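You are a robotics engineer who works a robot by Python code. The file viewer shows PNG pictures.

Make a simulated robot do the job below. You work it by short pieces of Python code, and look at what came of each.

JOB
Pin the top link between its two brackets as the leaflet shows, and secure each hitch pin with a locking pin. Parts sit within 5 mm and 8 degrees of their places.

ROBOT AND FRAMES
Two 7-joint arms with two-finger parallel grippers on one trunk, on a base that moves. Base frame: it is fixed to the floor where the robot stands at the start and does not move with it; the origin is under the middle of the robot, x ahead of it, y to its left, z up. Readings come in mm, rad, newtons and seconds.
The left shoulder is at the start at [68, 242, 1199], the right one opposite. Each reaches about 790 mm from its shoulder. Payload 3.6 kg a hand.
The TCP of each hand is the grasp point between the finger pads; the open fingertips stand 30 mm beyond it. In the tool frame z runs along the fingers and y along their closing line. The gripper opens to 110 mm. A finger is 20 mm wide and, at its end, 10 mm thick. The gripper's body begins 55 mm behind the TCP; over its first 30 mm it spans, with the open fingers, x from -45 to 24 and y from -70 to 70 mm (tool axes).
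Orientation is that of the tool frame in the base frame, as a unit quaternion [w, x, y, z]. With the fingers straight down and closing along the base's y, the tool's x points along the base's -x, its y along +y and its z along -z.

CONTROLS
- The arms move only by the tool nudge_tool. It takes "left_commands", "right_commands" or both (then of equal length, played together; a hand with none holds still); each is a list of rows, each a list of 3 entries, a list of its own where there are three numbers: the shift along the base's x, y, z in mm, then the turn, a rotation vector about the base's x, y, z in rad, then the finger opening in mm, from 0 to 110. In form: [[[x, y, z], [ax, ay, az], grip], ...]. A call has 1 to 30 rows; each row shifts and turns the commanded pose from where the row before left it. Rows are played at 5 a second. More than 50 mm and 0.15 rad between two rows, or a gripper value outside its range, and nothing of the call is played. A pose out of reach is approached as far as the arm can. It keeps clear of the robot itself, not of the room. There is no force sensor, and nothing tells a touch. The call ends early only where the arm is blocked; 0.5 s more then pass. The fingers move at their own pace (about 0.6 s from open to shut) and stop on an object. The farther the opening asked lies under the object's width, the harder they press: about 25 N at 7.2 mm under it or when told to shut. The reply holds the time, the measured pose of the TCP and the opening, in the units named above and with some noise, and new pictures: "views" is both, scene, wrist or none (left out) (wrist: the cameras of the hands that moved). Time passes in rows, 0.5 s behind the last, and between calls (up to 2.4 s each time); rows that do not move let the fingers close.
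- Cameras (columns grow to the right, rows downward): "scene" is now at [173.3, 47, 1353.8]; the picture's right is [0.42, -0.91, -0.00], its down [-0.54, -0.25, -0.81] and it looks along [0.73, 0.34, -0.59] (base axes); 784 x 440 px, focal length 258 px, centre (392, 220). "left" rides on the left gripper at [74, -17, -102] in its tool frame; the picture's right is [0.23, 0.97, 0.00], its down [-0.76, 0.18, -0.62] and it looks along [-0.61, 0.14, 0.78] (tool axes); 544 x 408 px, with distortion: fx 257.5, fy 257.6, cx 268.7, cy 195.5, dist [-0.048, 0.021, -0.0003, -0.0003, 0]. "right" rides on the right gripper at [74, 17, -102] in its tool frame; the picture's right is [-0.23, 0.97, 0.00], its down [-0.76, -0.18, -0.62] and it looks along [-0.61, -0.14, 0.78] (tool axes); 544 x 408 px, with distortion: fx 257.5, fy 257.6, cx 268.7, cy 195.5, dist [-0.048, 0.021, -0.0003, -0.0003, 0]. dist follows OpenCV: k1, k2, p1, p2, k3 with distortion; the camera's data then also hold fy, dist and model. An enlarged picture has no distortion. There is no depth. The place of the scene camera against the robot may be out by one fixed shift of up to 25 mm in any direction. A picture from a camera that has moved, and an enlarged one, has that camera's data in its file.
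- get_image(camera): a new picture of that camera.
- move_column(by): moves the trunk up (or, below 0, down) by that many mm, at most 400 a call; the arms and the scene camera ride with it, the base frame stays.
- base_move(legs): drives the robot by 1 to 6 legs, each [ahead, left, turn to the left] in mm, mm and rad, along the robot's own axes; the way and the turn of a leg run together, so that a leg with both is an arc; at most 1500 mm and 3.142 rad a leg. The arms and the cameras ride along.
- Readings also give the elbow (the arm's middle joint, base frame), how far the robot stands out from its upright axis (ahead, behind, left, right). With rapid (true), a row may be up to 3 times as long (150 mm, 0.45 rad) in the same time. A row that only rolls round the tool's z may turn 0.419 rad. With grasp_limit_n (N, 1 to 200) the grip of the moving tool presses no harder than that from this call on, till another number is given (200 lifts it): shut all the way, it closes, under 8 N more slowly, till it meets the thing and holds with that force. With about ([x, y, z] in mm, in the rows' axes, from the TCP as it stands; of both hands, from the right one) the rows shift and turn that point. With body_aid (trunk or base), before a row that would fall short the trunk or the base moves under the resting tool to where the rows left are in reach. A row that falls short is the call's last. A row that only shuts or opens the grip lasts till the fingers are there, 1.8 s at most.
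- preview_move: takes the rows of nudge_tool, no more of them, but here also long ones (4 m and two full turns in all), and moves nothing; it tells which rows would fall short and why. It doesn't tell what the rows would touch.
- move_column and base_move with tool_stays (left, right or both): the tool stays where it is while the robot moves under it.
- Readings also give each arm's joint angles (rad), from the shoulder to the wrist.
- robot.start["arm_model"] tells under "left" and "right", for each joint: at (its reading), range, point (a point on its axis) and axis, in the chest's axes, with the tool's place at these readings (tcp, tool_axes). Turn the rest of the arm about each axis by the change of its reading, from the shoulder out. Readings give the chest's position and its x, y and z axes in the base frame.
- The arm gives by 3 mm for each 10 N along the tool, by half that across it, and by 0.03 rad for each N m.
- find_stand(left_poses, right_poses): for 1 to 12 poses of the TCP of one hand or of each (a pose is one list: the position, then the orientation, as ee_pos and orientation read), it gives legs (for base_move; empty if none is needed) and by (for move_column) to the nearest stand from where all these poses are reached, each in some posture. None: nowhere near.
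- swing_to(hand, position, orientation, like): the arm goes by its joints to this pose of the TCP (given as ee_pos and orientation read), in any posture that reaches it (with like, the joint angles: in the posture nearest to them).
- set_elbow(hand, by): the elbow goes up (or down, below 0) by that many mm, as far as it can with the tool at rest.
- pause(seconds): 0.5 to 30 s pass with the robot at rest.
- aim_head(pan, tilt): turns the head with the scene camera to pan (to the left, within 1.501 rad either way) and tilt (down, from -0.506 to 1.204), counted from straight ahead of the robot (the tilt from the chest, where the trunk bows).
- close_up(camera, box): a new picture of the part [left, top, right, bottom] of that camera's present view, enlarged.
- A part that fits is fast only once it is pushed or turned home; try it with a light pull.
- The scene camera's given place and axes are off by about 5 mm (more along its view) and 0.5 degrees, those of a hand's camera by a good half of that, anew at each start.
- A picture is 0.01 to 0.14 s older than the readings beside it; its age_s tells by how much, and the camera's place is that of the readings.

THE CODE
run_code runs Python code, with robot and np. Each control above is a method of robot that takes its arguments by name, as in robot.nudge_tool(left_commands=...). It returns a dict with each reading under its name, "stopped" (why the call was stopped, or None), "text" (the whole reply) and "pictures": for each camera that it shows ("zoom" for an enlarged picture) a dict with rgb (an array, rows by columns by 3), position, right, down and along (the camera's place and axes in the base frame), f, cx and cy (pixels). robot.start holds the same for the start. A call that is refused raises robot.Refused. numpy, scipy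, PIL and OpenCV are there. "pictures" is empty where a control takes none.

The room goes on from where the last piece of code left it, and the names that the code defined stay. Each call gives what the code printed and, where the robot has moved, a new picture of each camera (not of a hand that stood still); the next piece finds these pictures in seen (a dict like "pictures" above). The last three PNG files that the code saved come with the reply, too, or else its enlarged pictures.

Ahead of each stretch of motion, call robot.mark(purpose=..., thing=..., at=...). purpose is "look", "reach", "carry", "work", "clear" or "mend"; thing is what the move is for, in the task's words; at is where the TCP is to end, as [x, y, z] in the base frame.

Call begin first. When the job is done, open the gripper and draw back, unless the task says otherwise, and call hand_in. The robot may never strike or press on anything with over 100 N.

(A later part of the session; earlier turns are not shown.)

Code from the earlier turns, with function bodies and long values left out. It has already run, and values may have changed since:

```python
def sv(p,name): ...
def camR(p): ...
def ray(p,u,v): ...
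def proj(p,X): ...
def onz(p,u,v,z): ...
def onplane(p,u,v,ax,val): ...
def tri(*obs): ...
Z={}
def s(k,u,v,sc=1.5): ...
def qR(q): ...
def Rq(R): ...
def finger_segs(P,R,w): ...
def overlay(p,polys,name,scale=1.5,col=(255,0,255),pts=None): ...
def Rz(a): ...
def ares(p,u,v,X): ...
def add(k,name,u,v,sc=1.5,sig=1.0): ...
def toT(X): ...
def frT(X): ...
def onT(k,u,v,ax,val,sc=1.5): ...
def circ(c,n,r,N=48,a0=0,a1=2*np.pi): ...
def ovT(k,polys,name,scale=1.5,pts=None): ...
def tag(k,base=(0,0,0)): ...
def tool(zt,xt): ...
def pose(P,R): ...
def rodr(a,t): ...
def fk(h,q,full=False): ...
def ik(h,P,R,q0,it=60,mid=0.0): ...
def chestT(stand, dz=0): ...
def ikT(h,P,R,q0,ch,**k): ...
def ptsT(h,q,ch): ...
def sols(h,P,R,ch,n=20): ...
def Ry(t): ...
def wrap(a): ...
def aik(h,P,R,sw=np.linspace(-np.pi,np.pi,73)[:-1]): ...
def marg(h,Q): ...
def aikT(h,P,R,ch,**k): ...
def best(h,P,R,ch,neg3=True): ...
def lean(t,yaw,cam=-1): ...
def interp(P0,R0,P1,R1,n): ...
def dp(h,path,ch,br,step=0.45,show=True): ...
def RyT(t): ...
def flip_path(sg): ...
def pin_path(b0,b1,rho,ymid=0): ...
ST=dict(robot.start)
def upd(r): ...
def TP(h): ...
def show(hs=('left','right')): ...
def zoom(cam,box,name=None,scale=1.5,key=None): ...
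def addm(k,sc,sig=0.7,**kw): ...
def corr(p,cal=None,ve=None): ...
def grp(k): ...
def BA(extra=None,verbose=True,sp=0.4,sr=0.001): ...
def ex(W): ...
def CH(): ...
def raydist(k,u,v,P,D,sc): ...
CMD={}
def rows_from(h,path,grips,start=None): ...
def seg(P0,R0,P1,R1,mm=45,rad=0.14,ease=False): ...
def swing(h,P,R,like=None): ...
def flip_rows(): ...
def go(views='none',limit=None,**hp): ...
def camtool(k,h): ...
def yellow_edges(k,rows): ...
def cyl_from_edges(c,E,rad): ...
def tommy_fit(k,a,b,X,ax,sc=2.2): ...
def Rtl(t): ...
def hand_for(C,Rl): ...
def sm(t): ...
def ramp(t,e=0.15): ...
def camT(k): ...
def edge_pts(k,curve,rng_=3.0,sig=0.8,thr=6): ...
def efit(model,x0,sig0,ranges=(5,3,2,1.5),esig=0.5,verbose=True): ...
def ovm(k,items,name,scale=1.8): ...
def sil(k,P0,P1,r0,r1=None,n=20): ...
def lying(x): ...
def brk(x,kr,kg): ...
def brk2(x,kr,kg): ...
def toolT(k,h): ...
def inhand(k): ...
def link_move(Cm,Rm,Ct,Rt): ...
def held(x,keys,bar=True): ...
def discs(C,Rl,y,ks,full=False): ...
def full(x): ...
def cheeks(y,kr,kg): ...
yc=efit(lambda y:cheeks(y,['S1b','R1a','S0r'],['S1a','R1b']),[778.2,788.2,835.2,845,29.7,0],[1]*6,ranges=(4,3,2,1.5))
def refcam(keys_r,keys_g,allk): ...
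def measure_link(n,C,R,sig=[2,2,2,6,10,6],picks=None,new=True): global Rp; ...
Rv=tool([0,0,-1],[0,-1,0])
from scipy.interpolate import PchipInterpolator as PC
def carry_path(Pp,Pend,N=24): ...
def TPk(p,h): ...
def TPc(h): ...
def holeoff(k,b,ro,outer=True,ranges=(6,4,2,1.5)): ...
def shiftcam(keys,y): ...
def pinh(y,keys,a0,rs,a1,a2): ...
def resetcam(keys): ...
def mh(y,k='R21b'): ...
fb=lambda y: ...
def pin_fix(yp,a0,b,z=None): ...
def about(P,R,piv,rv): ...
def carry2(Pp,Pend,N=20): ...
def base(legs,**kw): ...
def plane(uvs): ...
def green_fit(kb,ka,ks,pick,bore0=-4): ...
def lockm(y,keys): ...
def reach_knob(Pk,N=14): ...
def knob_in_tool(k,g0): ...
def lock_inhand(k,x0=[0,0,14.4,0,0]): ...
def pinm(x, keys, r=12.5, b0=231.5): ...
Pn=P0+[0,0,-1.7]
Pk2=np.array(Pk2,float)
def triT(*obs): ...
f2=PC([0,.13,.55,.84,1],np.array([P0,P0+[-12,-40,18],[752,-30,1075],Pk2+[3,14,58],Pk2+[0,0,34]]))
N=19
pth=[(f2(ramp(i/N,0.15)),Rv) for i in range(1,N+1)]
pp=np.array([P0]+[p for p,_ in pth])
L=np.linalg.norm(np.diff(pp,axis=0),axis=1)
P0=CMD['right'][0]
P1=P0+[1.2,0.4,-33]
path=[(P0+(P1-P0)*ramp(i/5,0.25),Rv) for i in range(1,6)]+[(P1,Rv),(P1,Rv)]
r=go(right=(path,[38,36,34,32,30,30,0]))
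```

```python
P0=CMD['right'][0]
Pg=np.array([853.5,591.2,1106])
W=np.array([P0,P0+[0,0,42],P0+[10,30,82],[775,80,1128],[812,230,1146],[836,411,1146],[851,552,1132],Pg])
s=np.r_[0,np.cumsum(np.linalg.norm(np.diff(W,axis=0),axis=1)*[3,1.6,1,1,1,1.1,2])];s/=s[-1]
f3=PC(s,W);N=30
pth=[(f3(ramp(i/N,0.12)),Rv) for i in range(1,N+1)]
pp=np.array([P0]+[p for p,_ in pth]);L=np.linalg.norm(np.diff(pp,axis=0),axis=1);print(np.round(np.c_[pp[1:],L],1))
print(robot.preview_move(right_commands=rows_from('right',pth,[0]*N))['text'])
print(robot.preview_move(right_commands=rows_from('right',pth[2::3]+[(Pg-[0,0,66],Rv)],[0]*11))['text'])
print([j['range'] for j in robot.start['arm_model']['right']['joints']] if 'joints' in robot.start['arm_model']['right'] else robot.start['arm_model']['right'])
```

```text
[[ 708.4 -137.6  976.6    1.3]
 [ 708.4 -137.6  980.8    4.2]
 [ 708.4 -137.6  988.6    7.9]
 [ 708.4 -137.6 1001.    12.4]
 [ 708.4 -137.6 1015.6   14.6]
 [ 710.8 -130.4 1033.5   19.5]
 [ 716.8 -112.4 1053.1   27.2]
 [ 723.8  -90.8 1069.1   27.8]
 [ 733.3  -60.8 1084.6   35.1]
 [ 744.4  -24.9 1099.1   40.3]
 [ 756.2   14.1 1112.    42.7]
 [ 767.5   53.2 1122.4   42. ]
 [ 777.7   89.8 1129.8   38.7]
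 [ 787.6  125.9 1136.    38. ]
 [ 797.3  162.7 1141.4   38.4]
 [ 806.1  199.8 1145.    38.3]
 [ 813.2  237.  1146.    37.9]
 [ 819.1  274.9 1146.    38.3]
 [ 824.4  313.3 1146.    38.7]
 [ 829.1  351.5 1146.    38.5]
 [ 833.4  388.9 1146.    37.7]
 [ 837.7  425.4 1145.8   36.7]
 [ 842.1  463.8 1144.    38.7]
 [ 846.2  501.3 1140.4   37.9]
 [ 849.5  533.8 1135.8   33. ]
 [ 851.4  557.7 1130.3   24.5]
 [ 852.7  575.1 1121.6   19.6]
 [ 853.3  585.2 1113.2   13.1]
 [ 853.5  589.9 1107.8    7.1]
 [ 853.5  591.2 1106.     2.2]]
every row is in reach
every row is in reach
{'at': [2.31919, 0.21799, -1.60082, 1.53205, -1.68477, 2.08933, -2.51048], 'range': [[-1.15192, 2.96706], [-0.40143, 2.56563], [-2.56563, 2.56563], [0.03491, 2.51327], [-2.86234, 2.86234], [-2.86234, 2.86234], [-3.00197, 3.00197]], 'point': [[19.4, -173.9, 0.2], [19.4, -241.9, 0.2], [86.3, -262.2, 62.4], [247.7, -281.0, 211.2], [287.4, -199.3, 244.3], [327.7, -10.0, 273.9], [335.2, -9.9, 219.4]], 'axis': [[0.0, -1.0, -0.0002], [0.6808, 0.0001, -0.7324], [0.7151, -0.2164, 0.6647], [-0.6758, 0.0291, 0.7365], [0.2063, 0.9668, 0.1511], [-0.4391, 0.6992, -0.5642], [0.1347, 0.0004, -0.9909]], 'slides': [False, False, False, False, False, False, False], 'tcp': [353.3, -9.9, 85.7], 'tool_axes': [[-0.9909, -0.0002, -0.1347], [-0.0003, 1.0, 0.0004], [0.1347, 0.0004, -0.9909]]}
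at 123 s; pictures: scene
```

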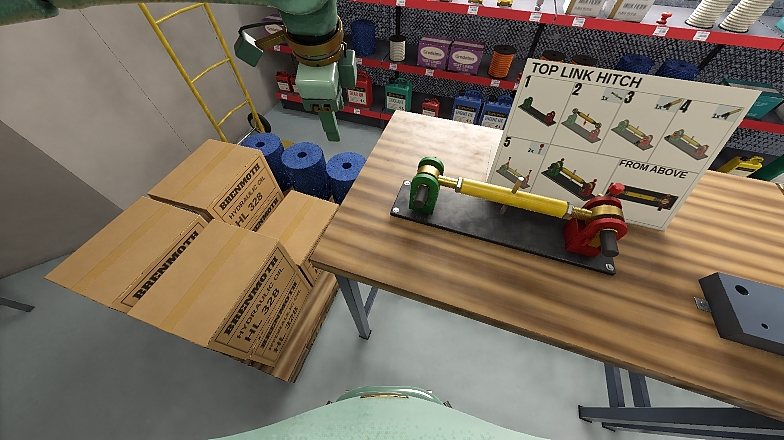

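```python
robot.mark(purpose='carry',thing='locking pin',at=frT(np.array([853.5,591.2,1043])).tolist())
r=go(right=(pth,0));print(r['stopped']);show();print(TPc('right'))
zoom('right',[232,80,312,140],'a.png',2,'R53')
zoom('right',[220,85,330,195],None,2,'R54')
x,items=lock_inhand('R54');P,R=TPk('R54','right');ovm('R54',items,'c.png',2)
T=P+R@x[:3];ax=R@np.array([x[3]/1000,x[4]/1000,1]);print('top',T,'tip',T+72*ax)
zoom('left',[200,160,320,250],'b.png',2,'L53');
```

```text
right err [1.98 0.17 0.3 ] rot mrad [ 4.06 -1.88 -0.84]
None
t 130.7 base [257.89 499.58] 18.83 chest [ 283.51  509.45 1279.3 ] tilt [0.0657, 0.04, 0.997]
left [ 738.64  756.86 1149.1 ] x [-0.31, 0.95, 0.025] z [0.233, 0.102, -0.967] grip 59.6 q [ 1.94  0.38 -1.82  1.54  2.09 -1.62  0.05] elbow [ 470.6   920.82 1357.6 ]
right [ 855.48  591.37 1106.3 ] x [-0.001, -1.0, -0.004] z [0.002, 0.004, -1.0] grip 18.7 q [ 1.55  0.17 -1.28  0.91  2.07 -2.14  0.2 ] elbow [ 683.31  359.86 1257.7 ]
(array([ 855.57,  591.82, 1107.04]), array([[-0., -1., -0.],
       [-1.,  0.,  0.],
       [-0.,  0., -1.]]))
fit [-0.37 -0.08 14.25 -9.47  6.95] sd [0.17 0.05 0.25 1.86 0.95] med px 0.471706824399339 n 128
top [ 855.64  592.24 1092.8 ] tip [ 855.1   593.17 1020.8 ]
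at 131 s; pictures: scene, right, a.png, c.png, b.png
```

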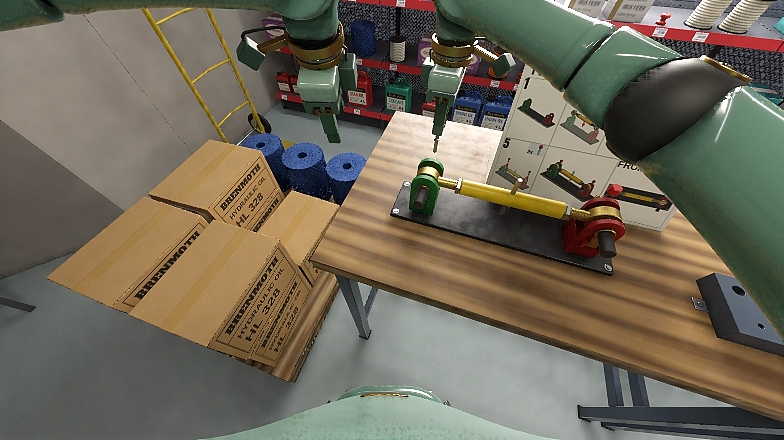

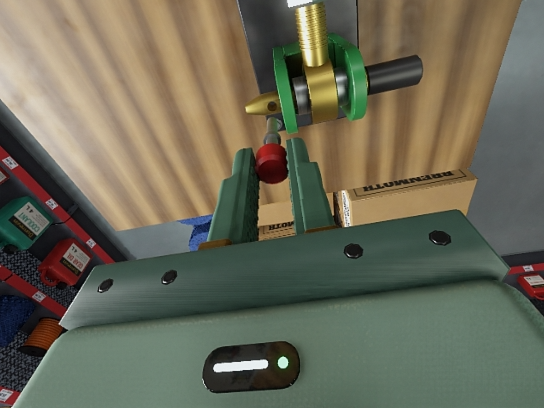

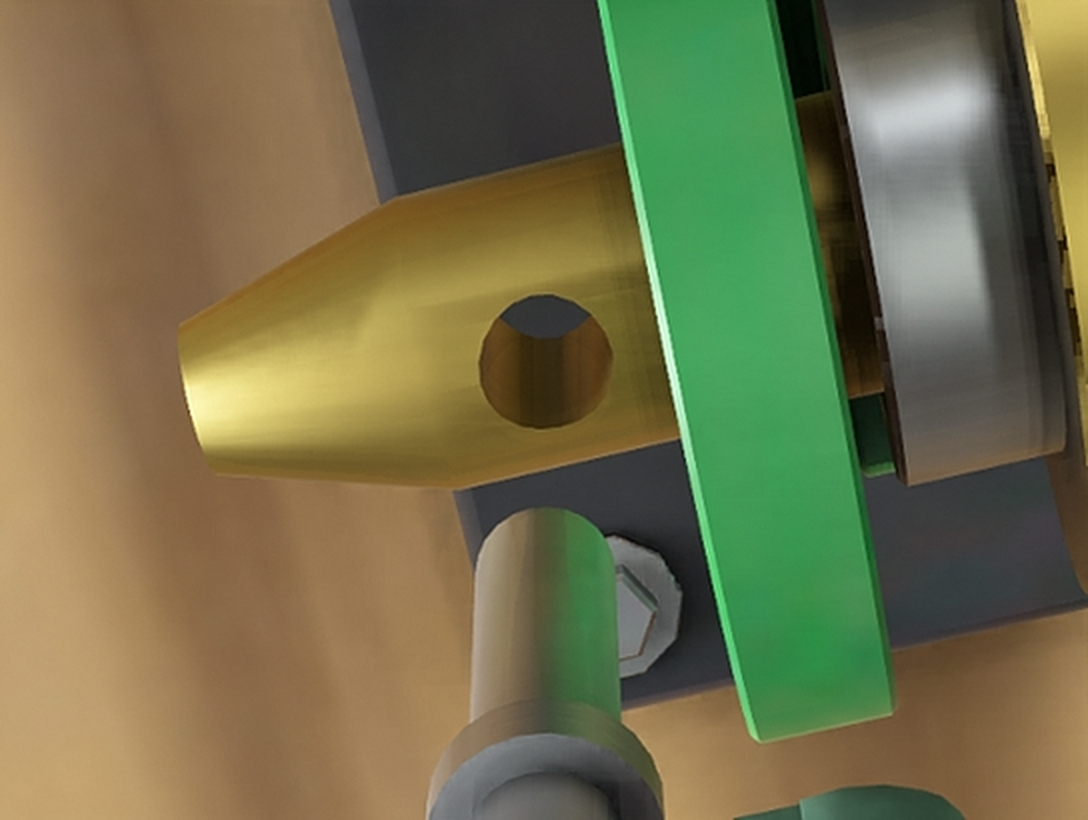

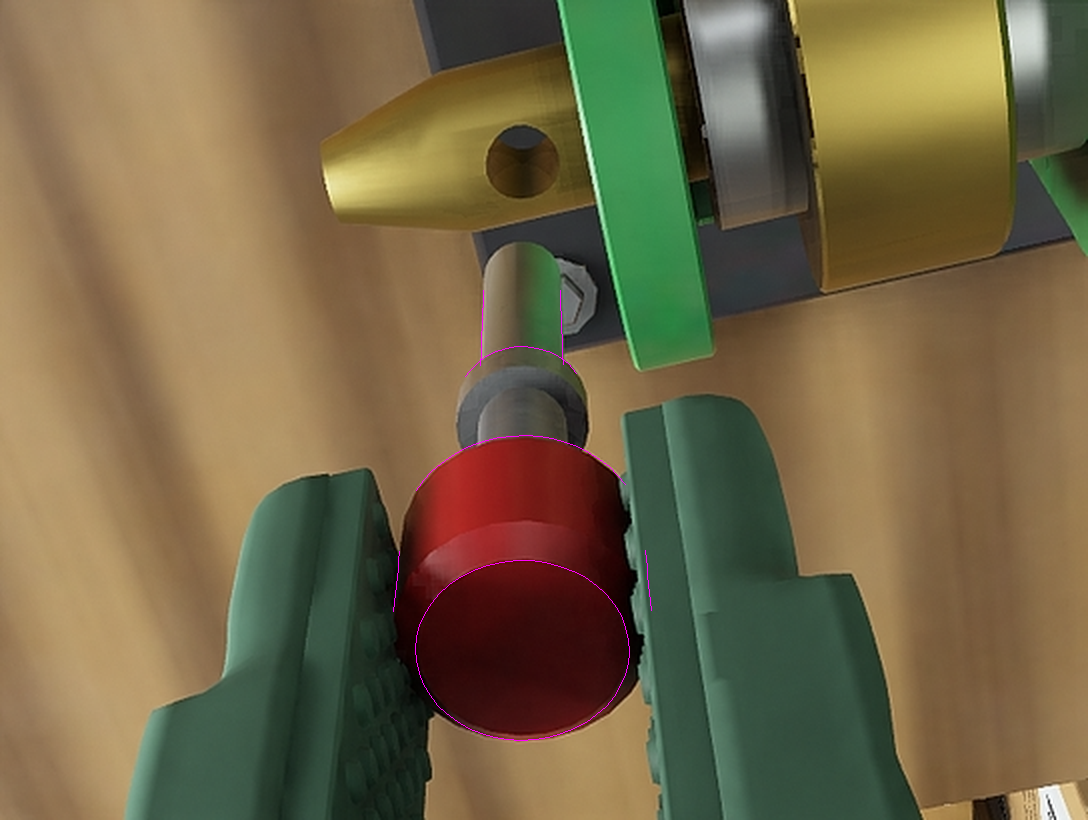

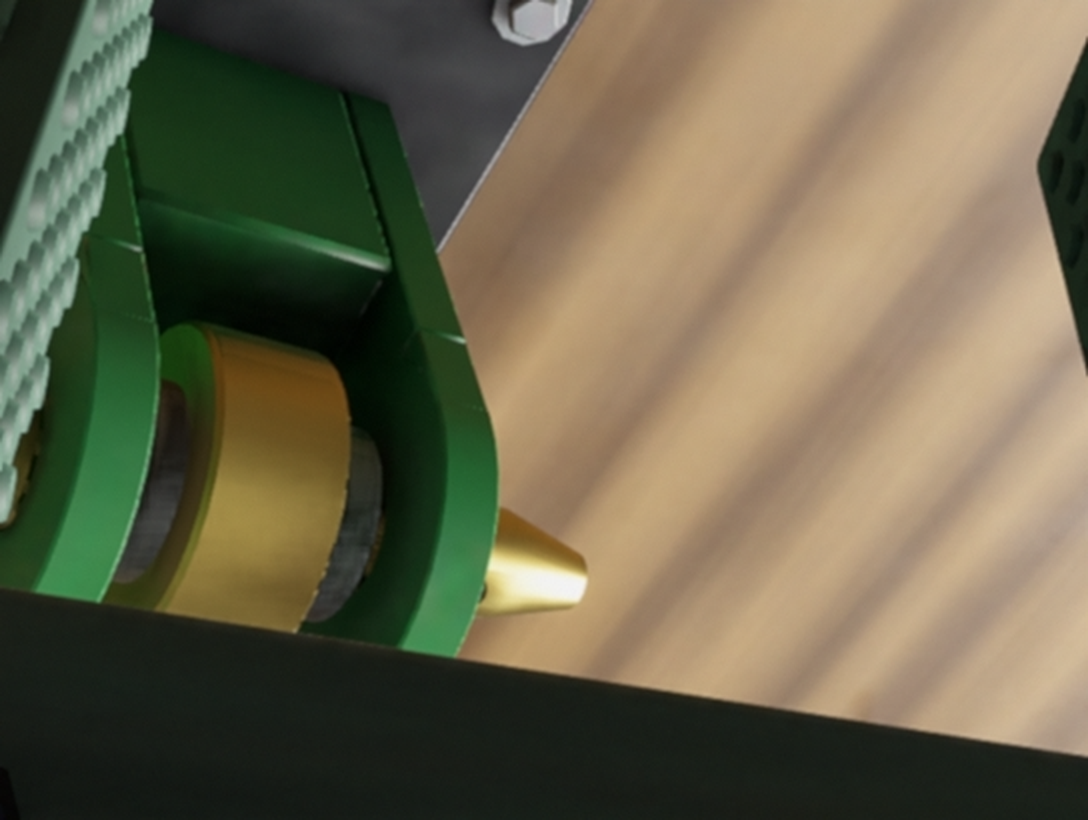

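```python
for (u,v) in[(546,361),(480,364),(612,358),(546,294),(546,428)]: print(onT('R53',u,v,2,989.6,2))
print('bottom far edge',onT('R53',546,338,2,971.6,2))
for (u,v) in[(397,197),(620,143),(457,488),(678,439)]: print('sil',onT('R53',u,v,2,980.4,2))
for (u,v) in[(632,200),(652,300),(672,400),(815,200),(835,300)]: print('cheek',onT('R53',u,v,2,1010.2,2))
for z in(1020,1022,1024,1026): print(z,onT('R53',546,508,2,z,2),onT('R53',477,570,2,z,2),onT('R53',615,570,2,z,2))
zoom('scene',[397,120,477,180],'b.png',1.5,'S53');
```

```text
[854.43 592.3  989.6 ]
[858.61 591.51 989.6 ]
[850.26 593.08 989.6 ]
[853.49 588.13 989.6 ]
[855.4  596.56 989.6 ]
bottom far edge [855.3  597.04 971.6 ]
sil [862.13 582.84 980.4 ]
sil [847.29 582.87 980.4 ]
sil [862.94 602.63 980.4 ]
sil [847.5  602.77 980.4 ]
cheek [ 846.26  577.28 1010.2 ]
cheek [ 846.29  583.05 1010.2 ]
cheek [ 846.33  589.04 1010.2 ]
cheek [ 836.15  579.67 1010.2 ]
cheek [ 836.    585.49 1010.2 ]
1020 [ 854.24  589.86 1020.  ] [ 858.93  592.54 1020.  ] [ 851.18  594.38 1020.  ]
1022 [ 854.08  589.08 1022.  ] [ 858.73  591.73 1022.  ] [ 851.05  593.55 1022.  ]
1024 [ 853.93  588.29 1024.  ] [ 858.52  590.92 1024.  ] [ 850.93  592.71 1024.  ]
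1026 [ 853.77  587.51 1026.  ] [ 858.32  590.1  1026.  ] [ 850.81  591.88 1026.  ]
at 131 s; pictures: b.png
```

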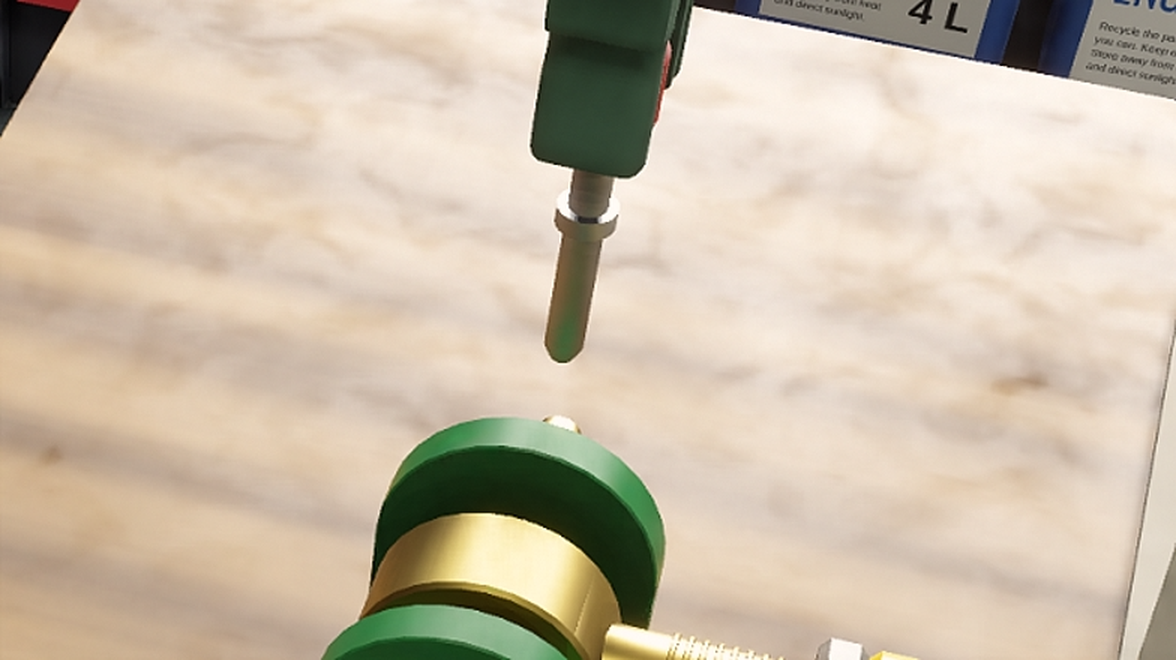

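```python
print('tip',onT('S53',562,358,0,853.5),'collar',onT('S53',586,217,0,854),'hitch tip',onT('S53',562,425,0,877))
P0=CMD['right'][0];P1=P0+[-0.6,-0.5,-27.5]
path=[(P0+(P1-P0)*[min(1,s*1.6),min(1,s*1.6),s],Rv) for s in [ramp(i/5,0.25) for i in range(1,6)]]
r=go(right=(path,0));print(r['stopped']);print(TPc('right')[0])
zoom('right',[232,98,312,158],'a.png',2,'R55')
zoom('scene',[397,130,477,190],'b.png',1.5,'S55');
```

```text
tip [ 853.5  592.2 1019.5] collar [ 854.    592.39 1053.03] hitch tip [877.   592.42 982.82]
right err [ 1.39  0.42 -0.2 ] rot mrad [ 2.81 -0.32 -0.84]
None
[ 853.04  590.66 1078.87]
at 132 s; pictures: scene, right, a.png, b.png
```

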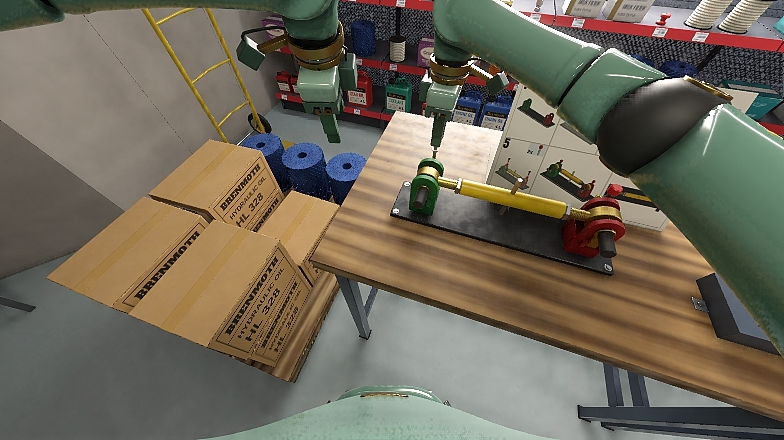

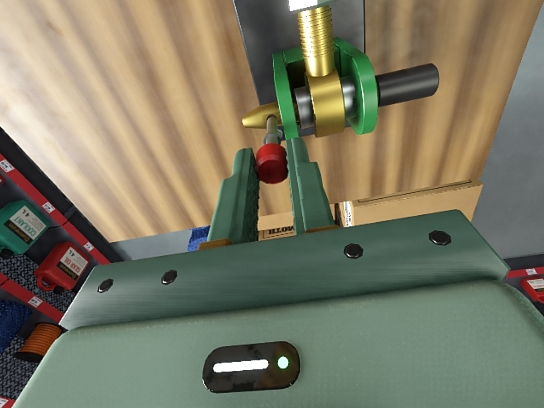

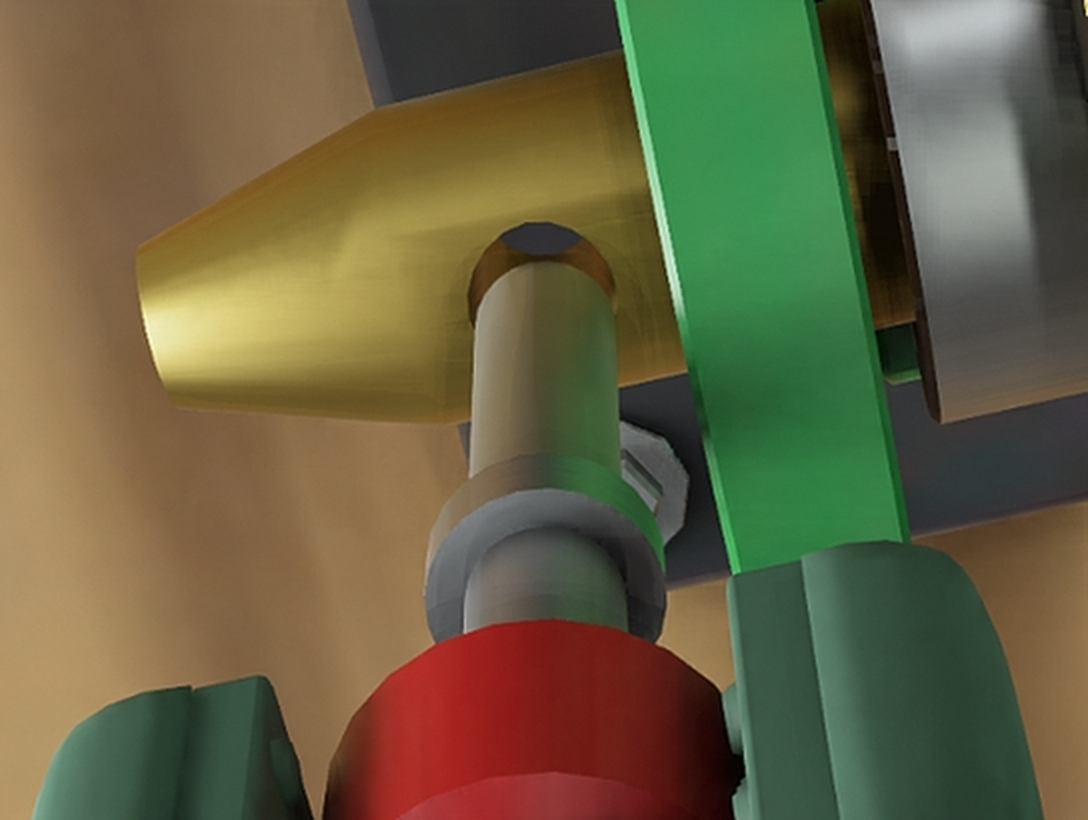

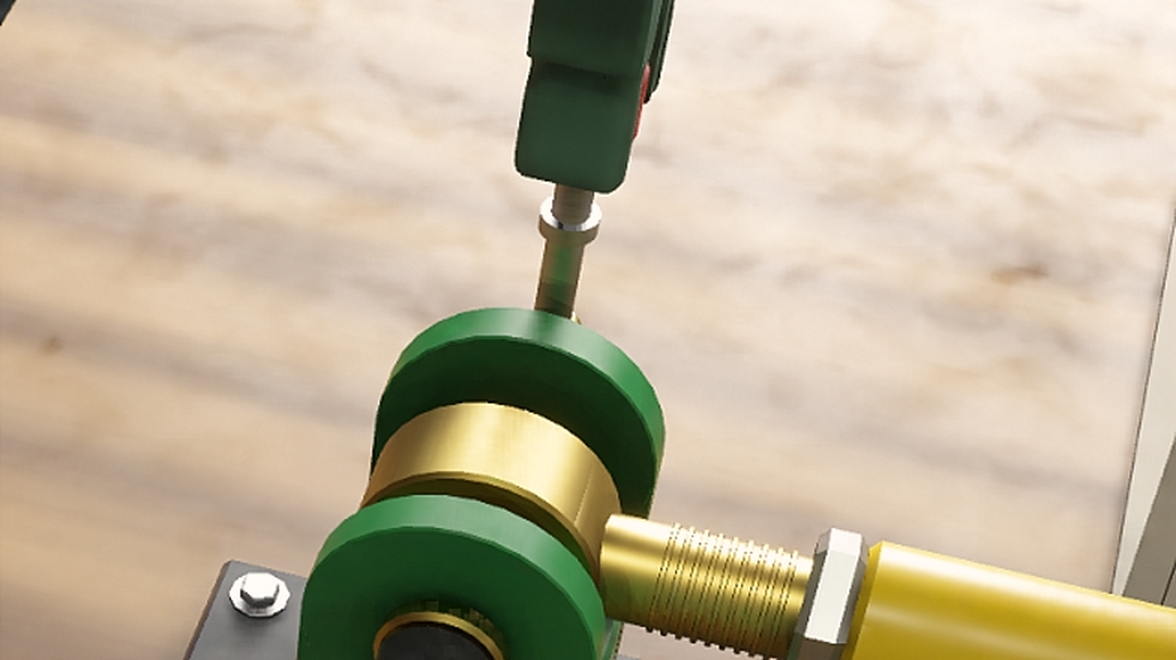

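```python
print('hole',onT('R55',542,296,2,989.6,2),'tip',onT('R55',546,325,2,995,2))
robot.mark(purpose='work',thing='locking pin',at=frT(np.array([853.2,590.7,1043.5])).tolist())
P0=CMD['right'][0]
path=[(P0+[0.2,0,-z],Rv) for z in [2,5,9,14,20,26,30,33,35.5,37.2,38.2]]
r=go(right=(path,0));print(r['stopped']);print(TPc('right')[0],ST['right_grip_width'])
zoom('right',[232,98,312,158],'a.png',2,'R56')
zoom('scene',[397,130,477,190],'b.png',1.5,'S56')
zoom('left',[225,195,295,248],'c.png',1.6,'L56');
```

```text
hole [852.46 591.4  989.6 ] tip [852.18 590.94 995.  ]
right err [1.56 1.16 2.5 ] rot mrad [ 6.55 -5.   -2.4 ]
None
[ 852.62  591.83 1044.13] 18.6
at 134 s; pictures: scene, right, a.png, b.png, c.png
```

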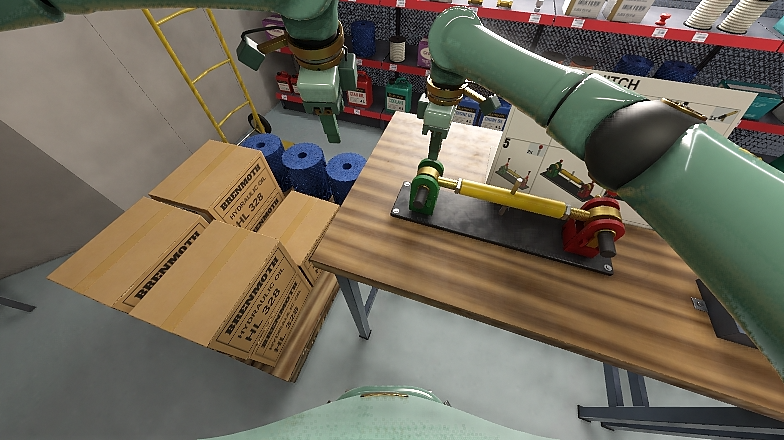

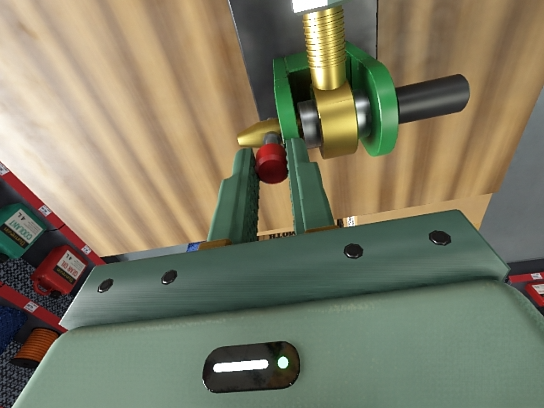

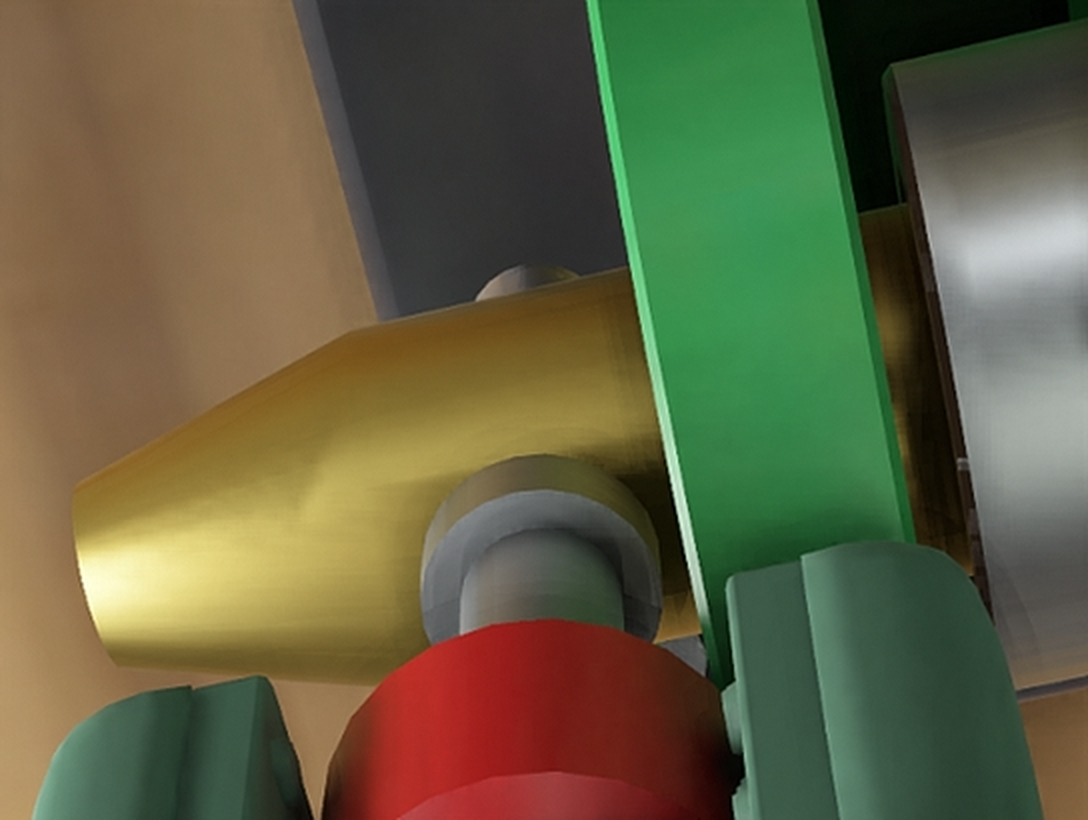

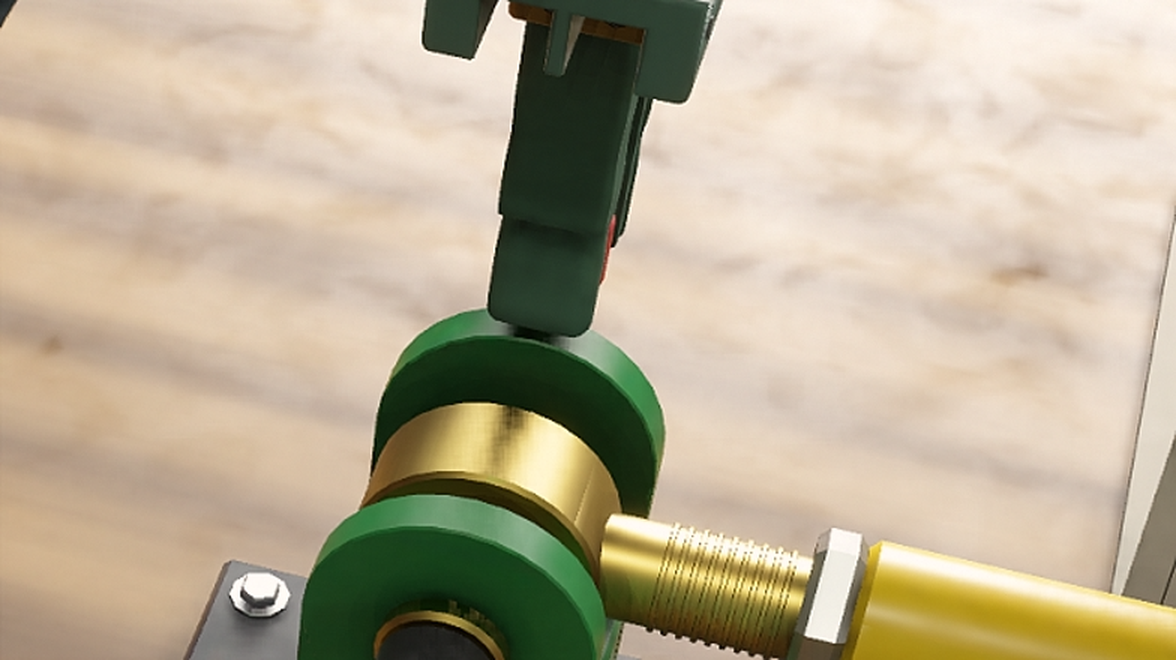

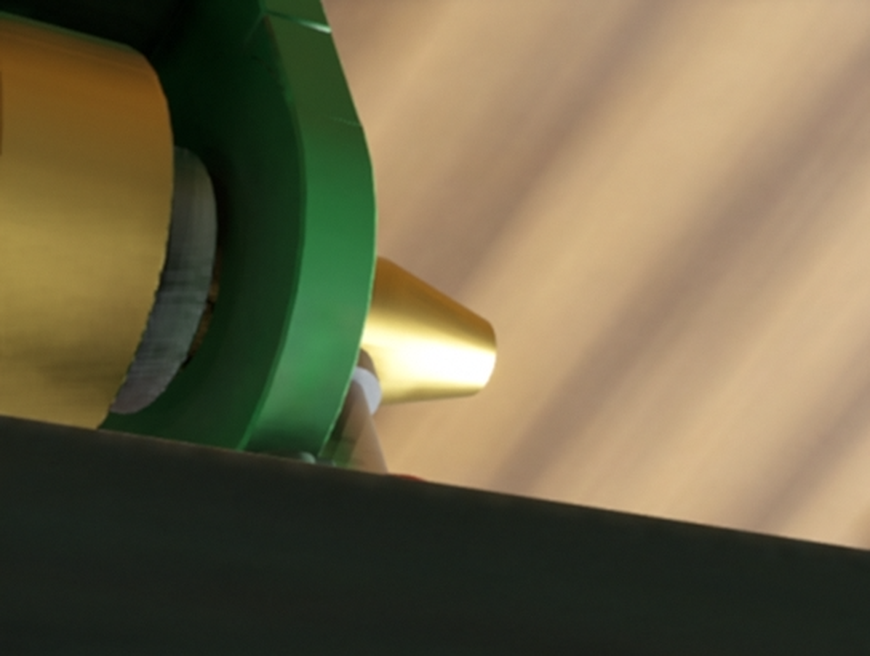

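```python
P0=CMD['right'][0]
path=[(P0+[0,0,z],Rv) for z in [2.5,4.6]]
r=go(right=(path,0));print(r['stopped']);print(TPc('right')[0]);print(ST['right_grip_width'])
zoom('right',[232,98,312,158],'a.png',2,'R57');
```

```text
right err [ 1.64  1.04 -2.1 ] rot mrad [ 5.3  -3.44 -2.4 ]
None
[ 852.79  591.68 1044.12]
18.6
at 135 s; pictures: scene, a.png
```

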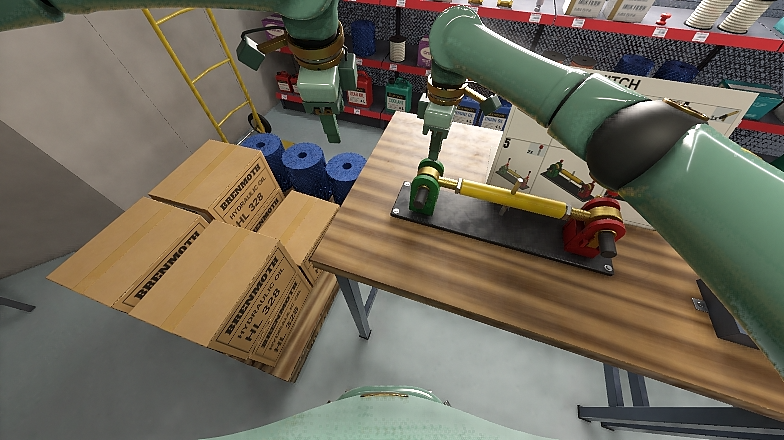

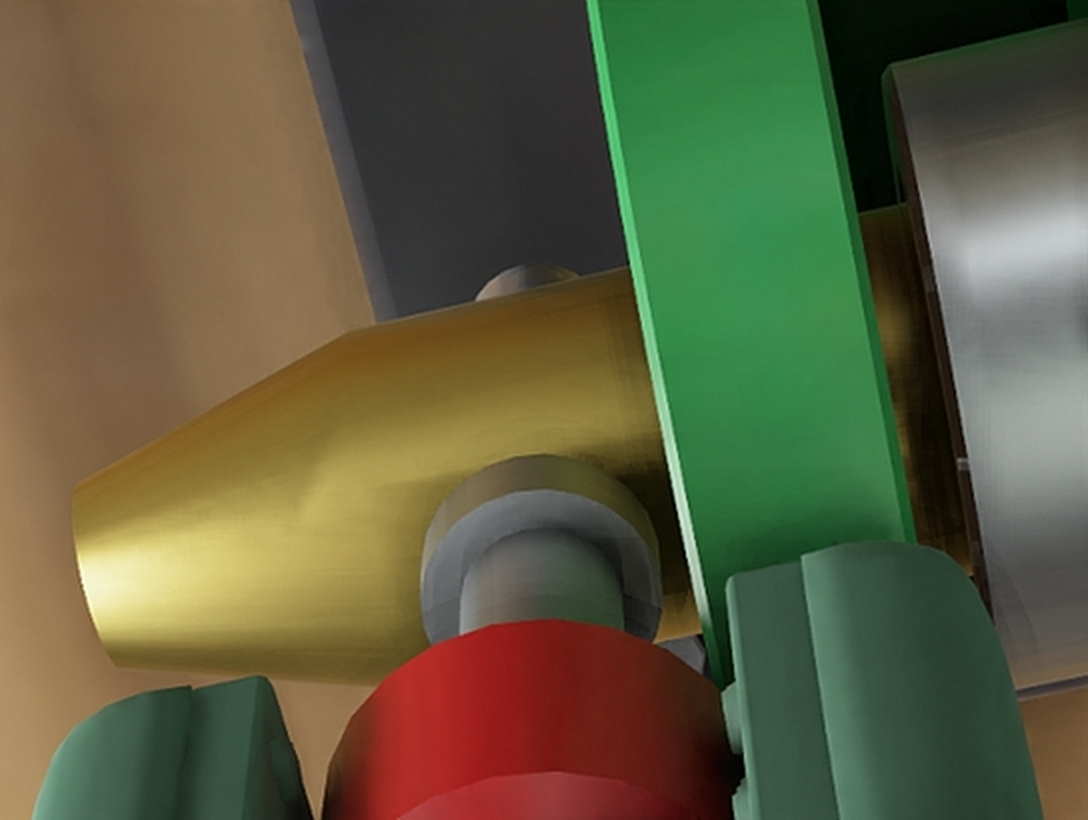

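```python
P0=CMD['right'][0];Pn=P0+[0,0,-1.7];Pe=np.array([790,545,1165.])
f4=PC([0,.35,1],np.array([Pn,Pn+[0,0,42],Pe]));N=10
pth=[(Pn,Rv),(Pn,Rv)]+[(f4(ramp(i/N,0.25)),Rv) for i in range(1,N+1)]
print(np.round([p for p,_ in pth],1))
robot.mark(purpose='clear',thing='locking pin',at=frT(Pe).tolist())
r=go(right=(pth,[0,36,36,38,40,44,50,55,60,60,60,60]));print(r['stopped']);show()
zoom('scene',[380,130,660,290],'a.png',1.8,'S58')
zoom('right',[150,40,350,190],'b.png',2,'R58')
zoom('scene',[480,50,770,235],'c.png',1.8,'S59');
```

```text
[[ 853.1  590.7 1043.2]
 [ 853.1  590.7 1043.2]
 [ 853.1  590.7 1046.4]
 [ 853.1  590.7 1055.9]
 [ 853.1  590.7 1071.1]
 [ 853.   590.7 1087.2]
 [ 848.8  587.6 1103.4]
 [ 838.7  580.3 1119.7]
 [ 823.9  569.6 1136.1]
 [ 806.5  556.9 1151.7]
 [ 794.2  548.1 1161.7]
 [ 790.   545.  1165. ]]
right err [2.1  0.77 0.8 ] rot mrad [ 0.63  5.62 -5.21]
None
t 138.0 base [257.89 499.58] 18.83 chest [ 282.4   509.08 1281.  ] tilt [0.0657, 0.04, 0.997]
left [ 738.92  757.21 1149.3 ] x [-0.31, 0.95, 0.025] z [0.233, 0.102, -0.967] grip 59.6 q [ 1.94  0.38 -1.82  1.54  2.09 -1.62  0.05] elbow [ 470.6   920.82 1357.6 ]
right [ 792.1   545.77 1165.8 ] x [-0.005, -1.0, -0.001] z [-0.006, 0.001, -1.0] grip 59.6 q [ 1.67  0.43 -1.35  1.41  2.37 -2.26  0.56] elbow [ 690.35  282.99 1295.2 ]
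at 138 s; pictures: scene, right, a.png, b.png, c.png
```

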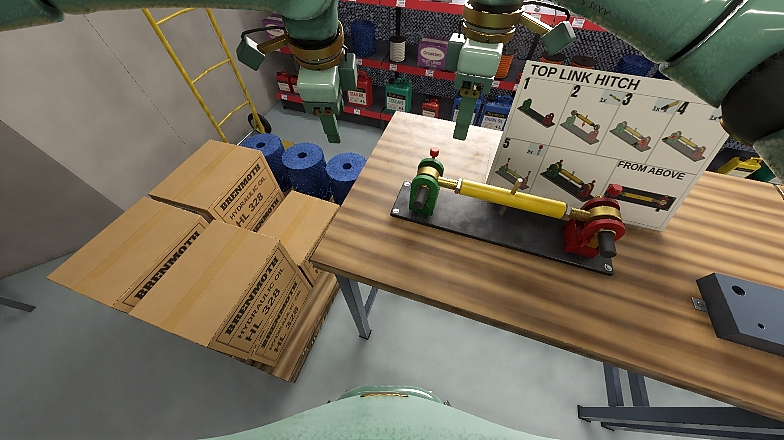

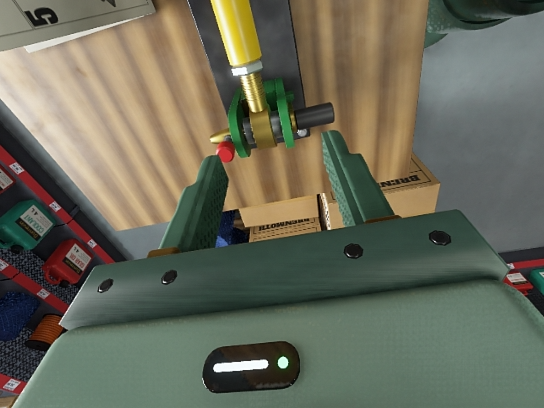

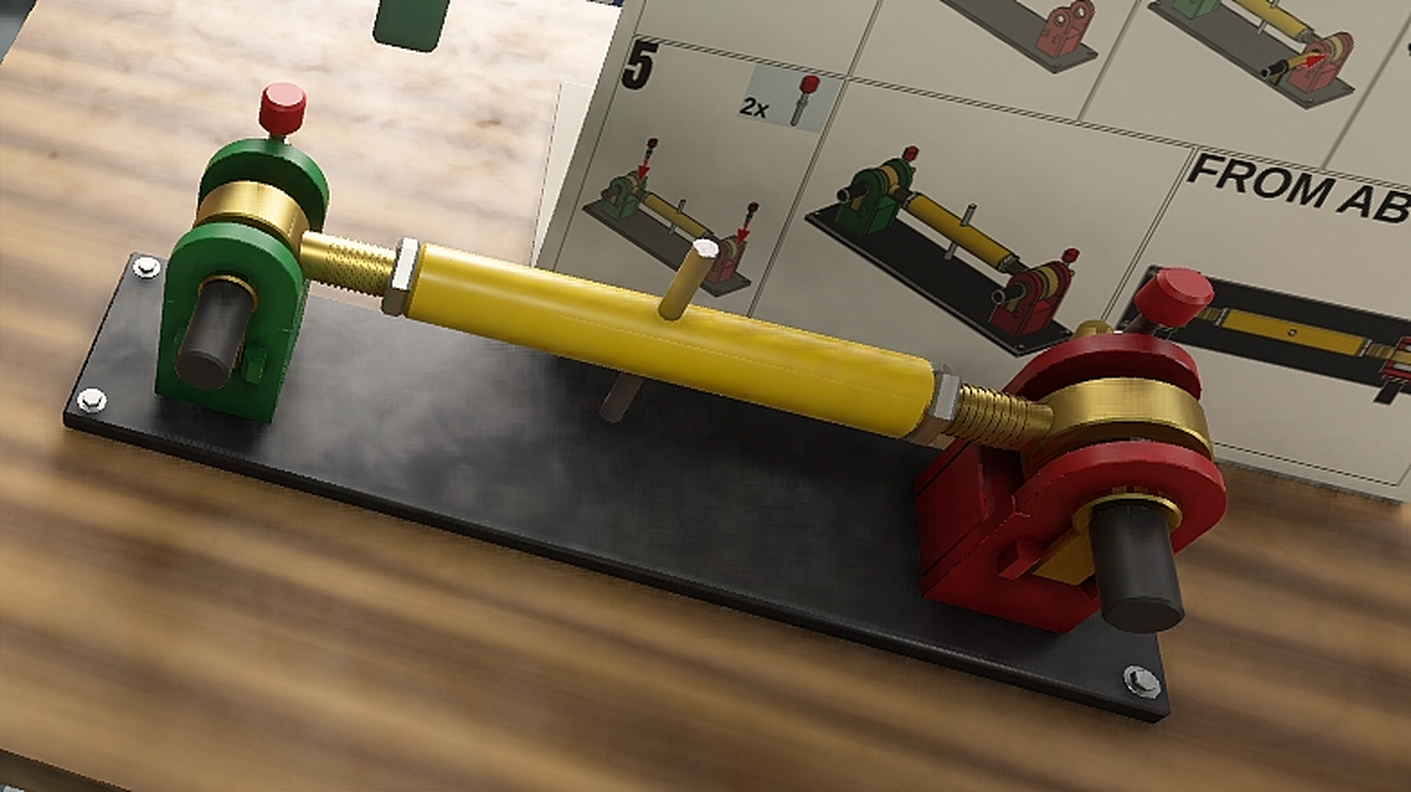

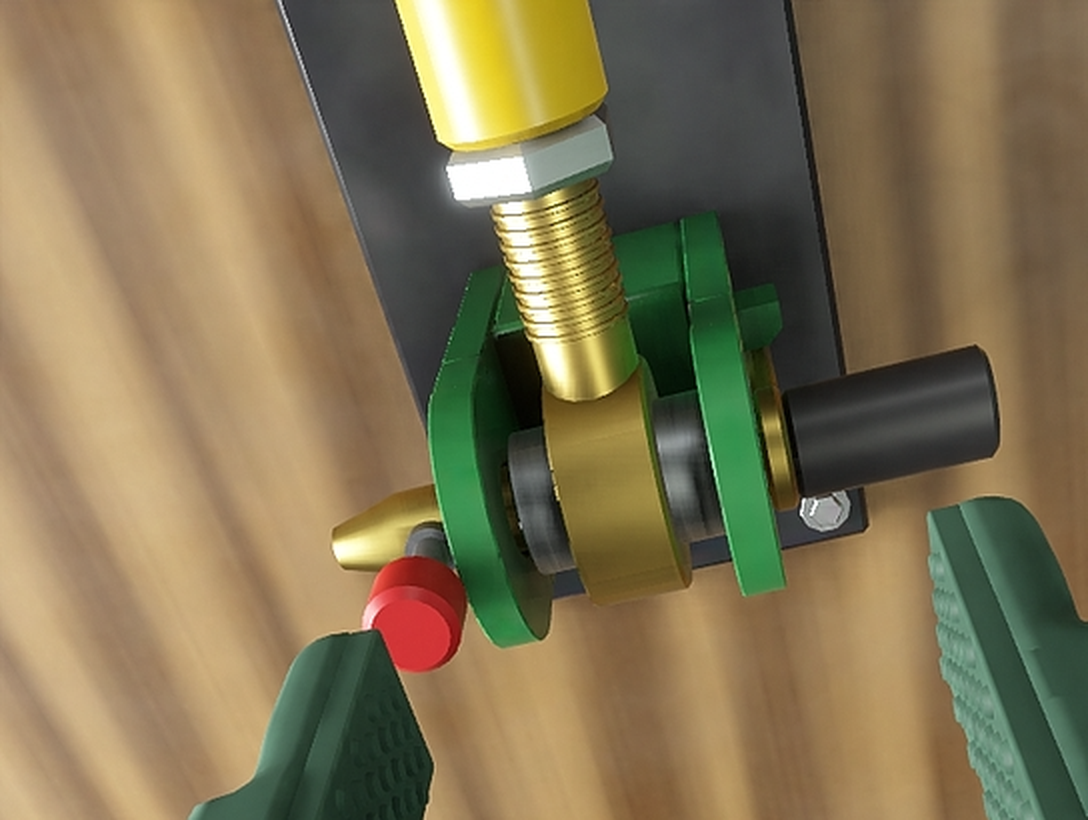

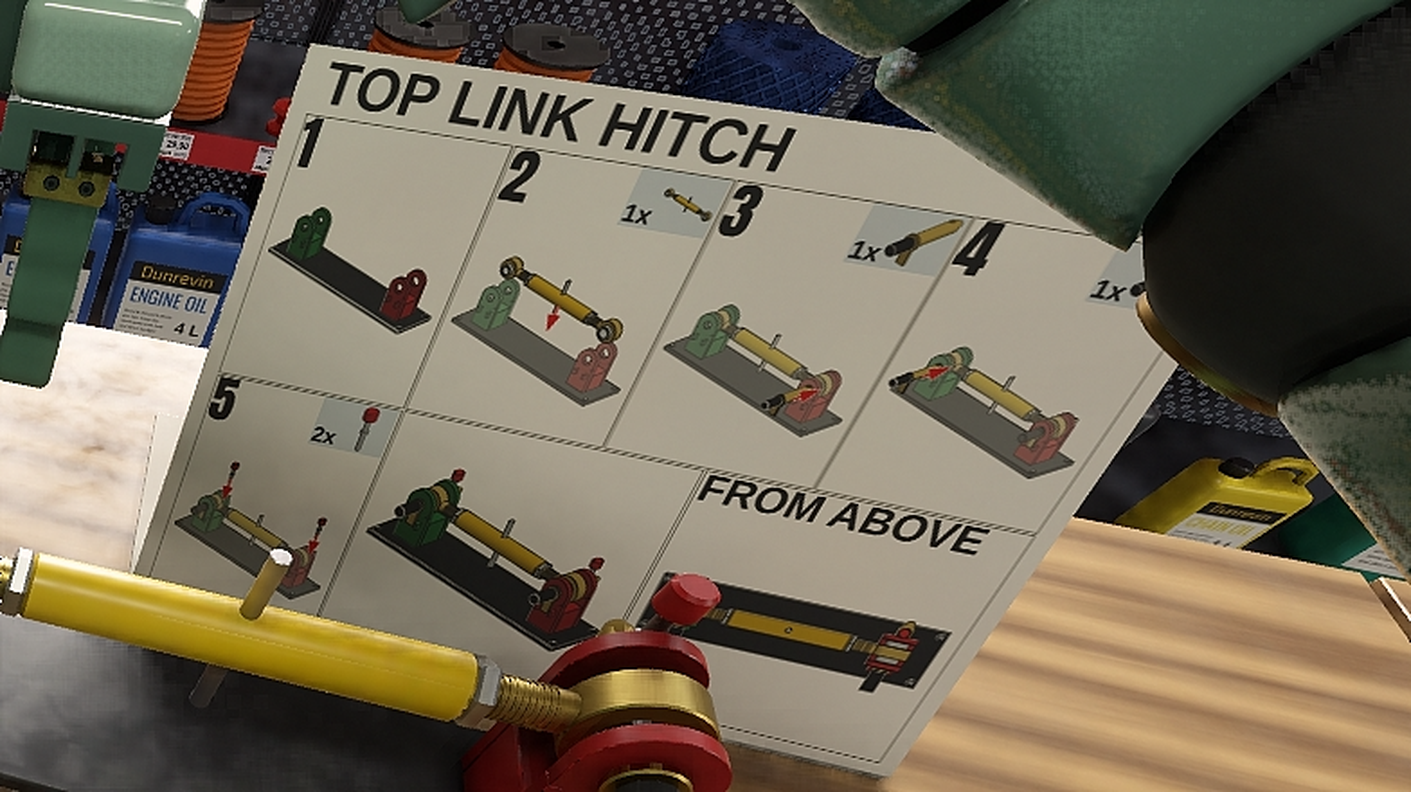

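```python
print('green knob top',triT(('R58',411,633,2),('S58',285,93,1.8)),'expected z',988.9+41.3)
print('red knob top',onT('S58',1187,283,0,853.0,1.8),'expected b 231.5 z',992+41.3)
print('cross bar top',onT('S58',706,249,0,811.5,1.8),'bottom',onT('S58',611,414,0,811.5,1.8))
print('barrel edges at green',onT('R58',436,135,2,980,2),onT('R58',607,88,2,980,2),'mid of cheeks',np.mean(yc),'seen cheeks',onT('R58',497,645,2,1000,2),onT('R58',784,589,2,1000,2))
zoom('scene',[560,175,650,270],'a.png',1.6,'S60')
zoom('scene',[390,140,470,225],'b.png',1.6,'S61');
```

```text
green knob top (array([ 852.71,  592.33, 1029.99]), array([0.62, 0.62])) expected z 1030.2
red knob top [ 853.    235.4  1032.74] expected b 231.5 z 1033.3
cross bar top [ 811.5   413.37 1032.55] bottom [811.5  413.39 924.59]
barrel edges at green [827.09 515.11 980.  ] [793.13 514.98 980.  ] mid of cheeks 545.8756875427636 seen cheeks [ 844.06  614.44 1000.  ] [ 778.42  615.72 1000.  ]
at 138 s; pictures: a.png, b.png
```

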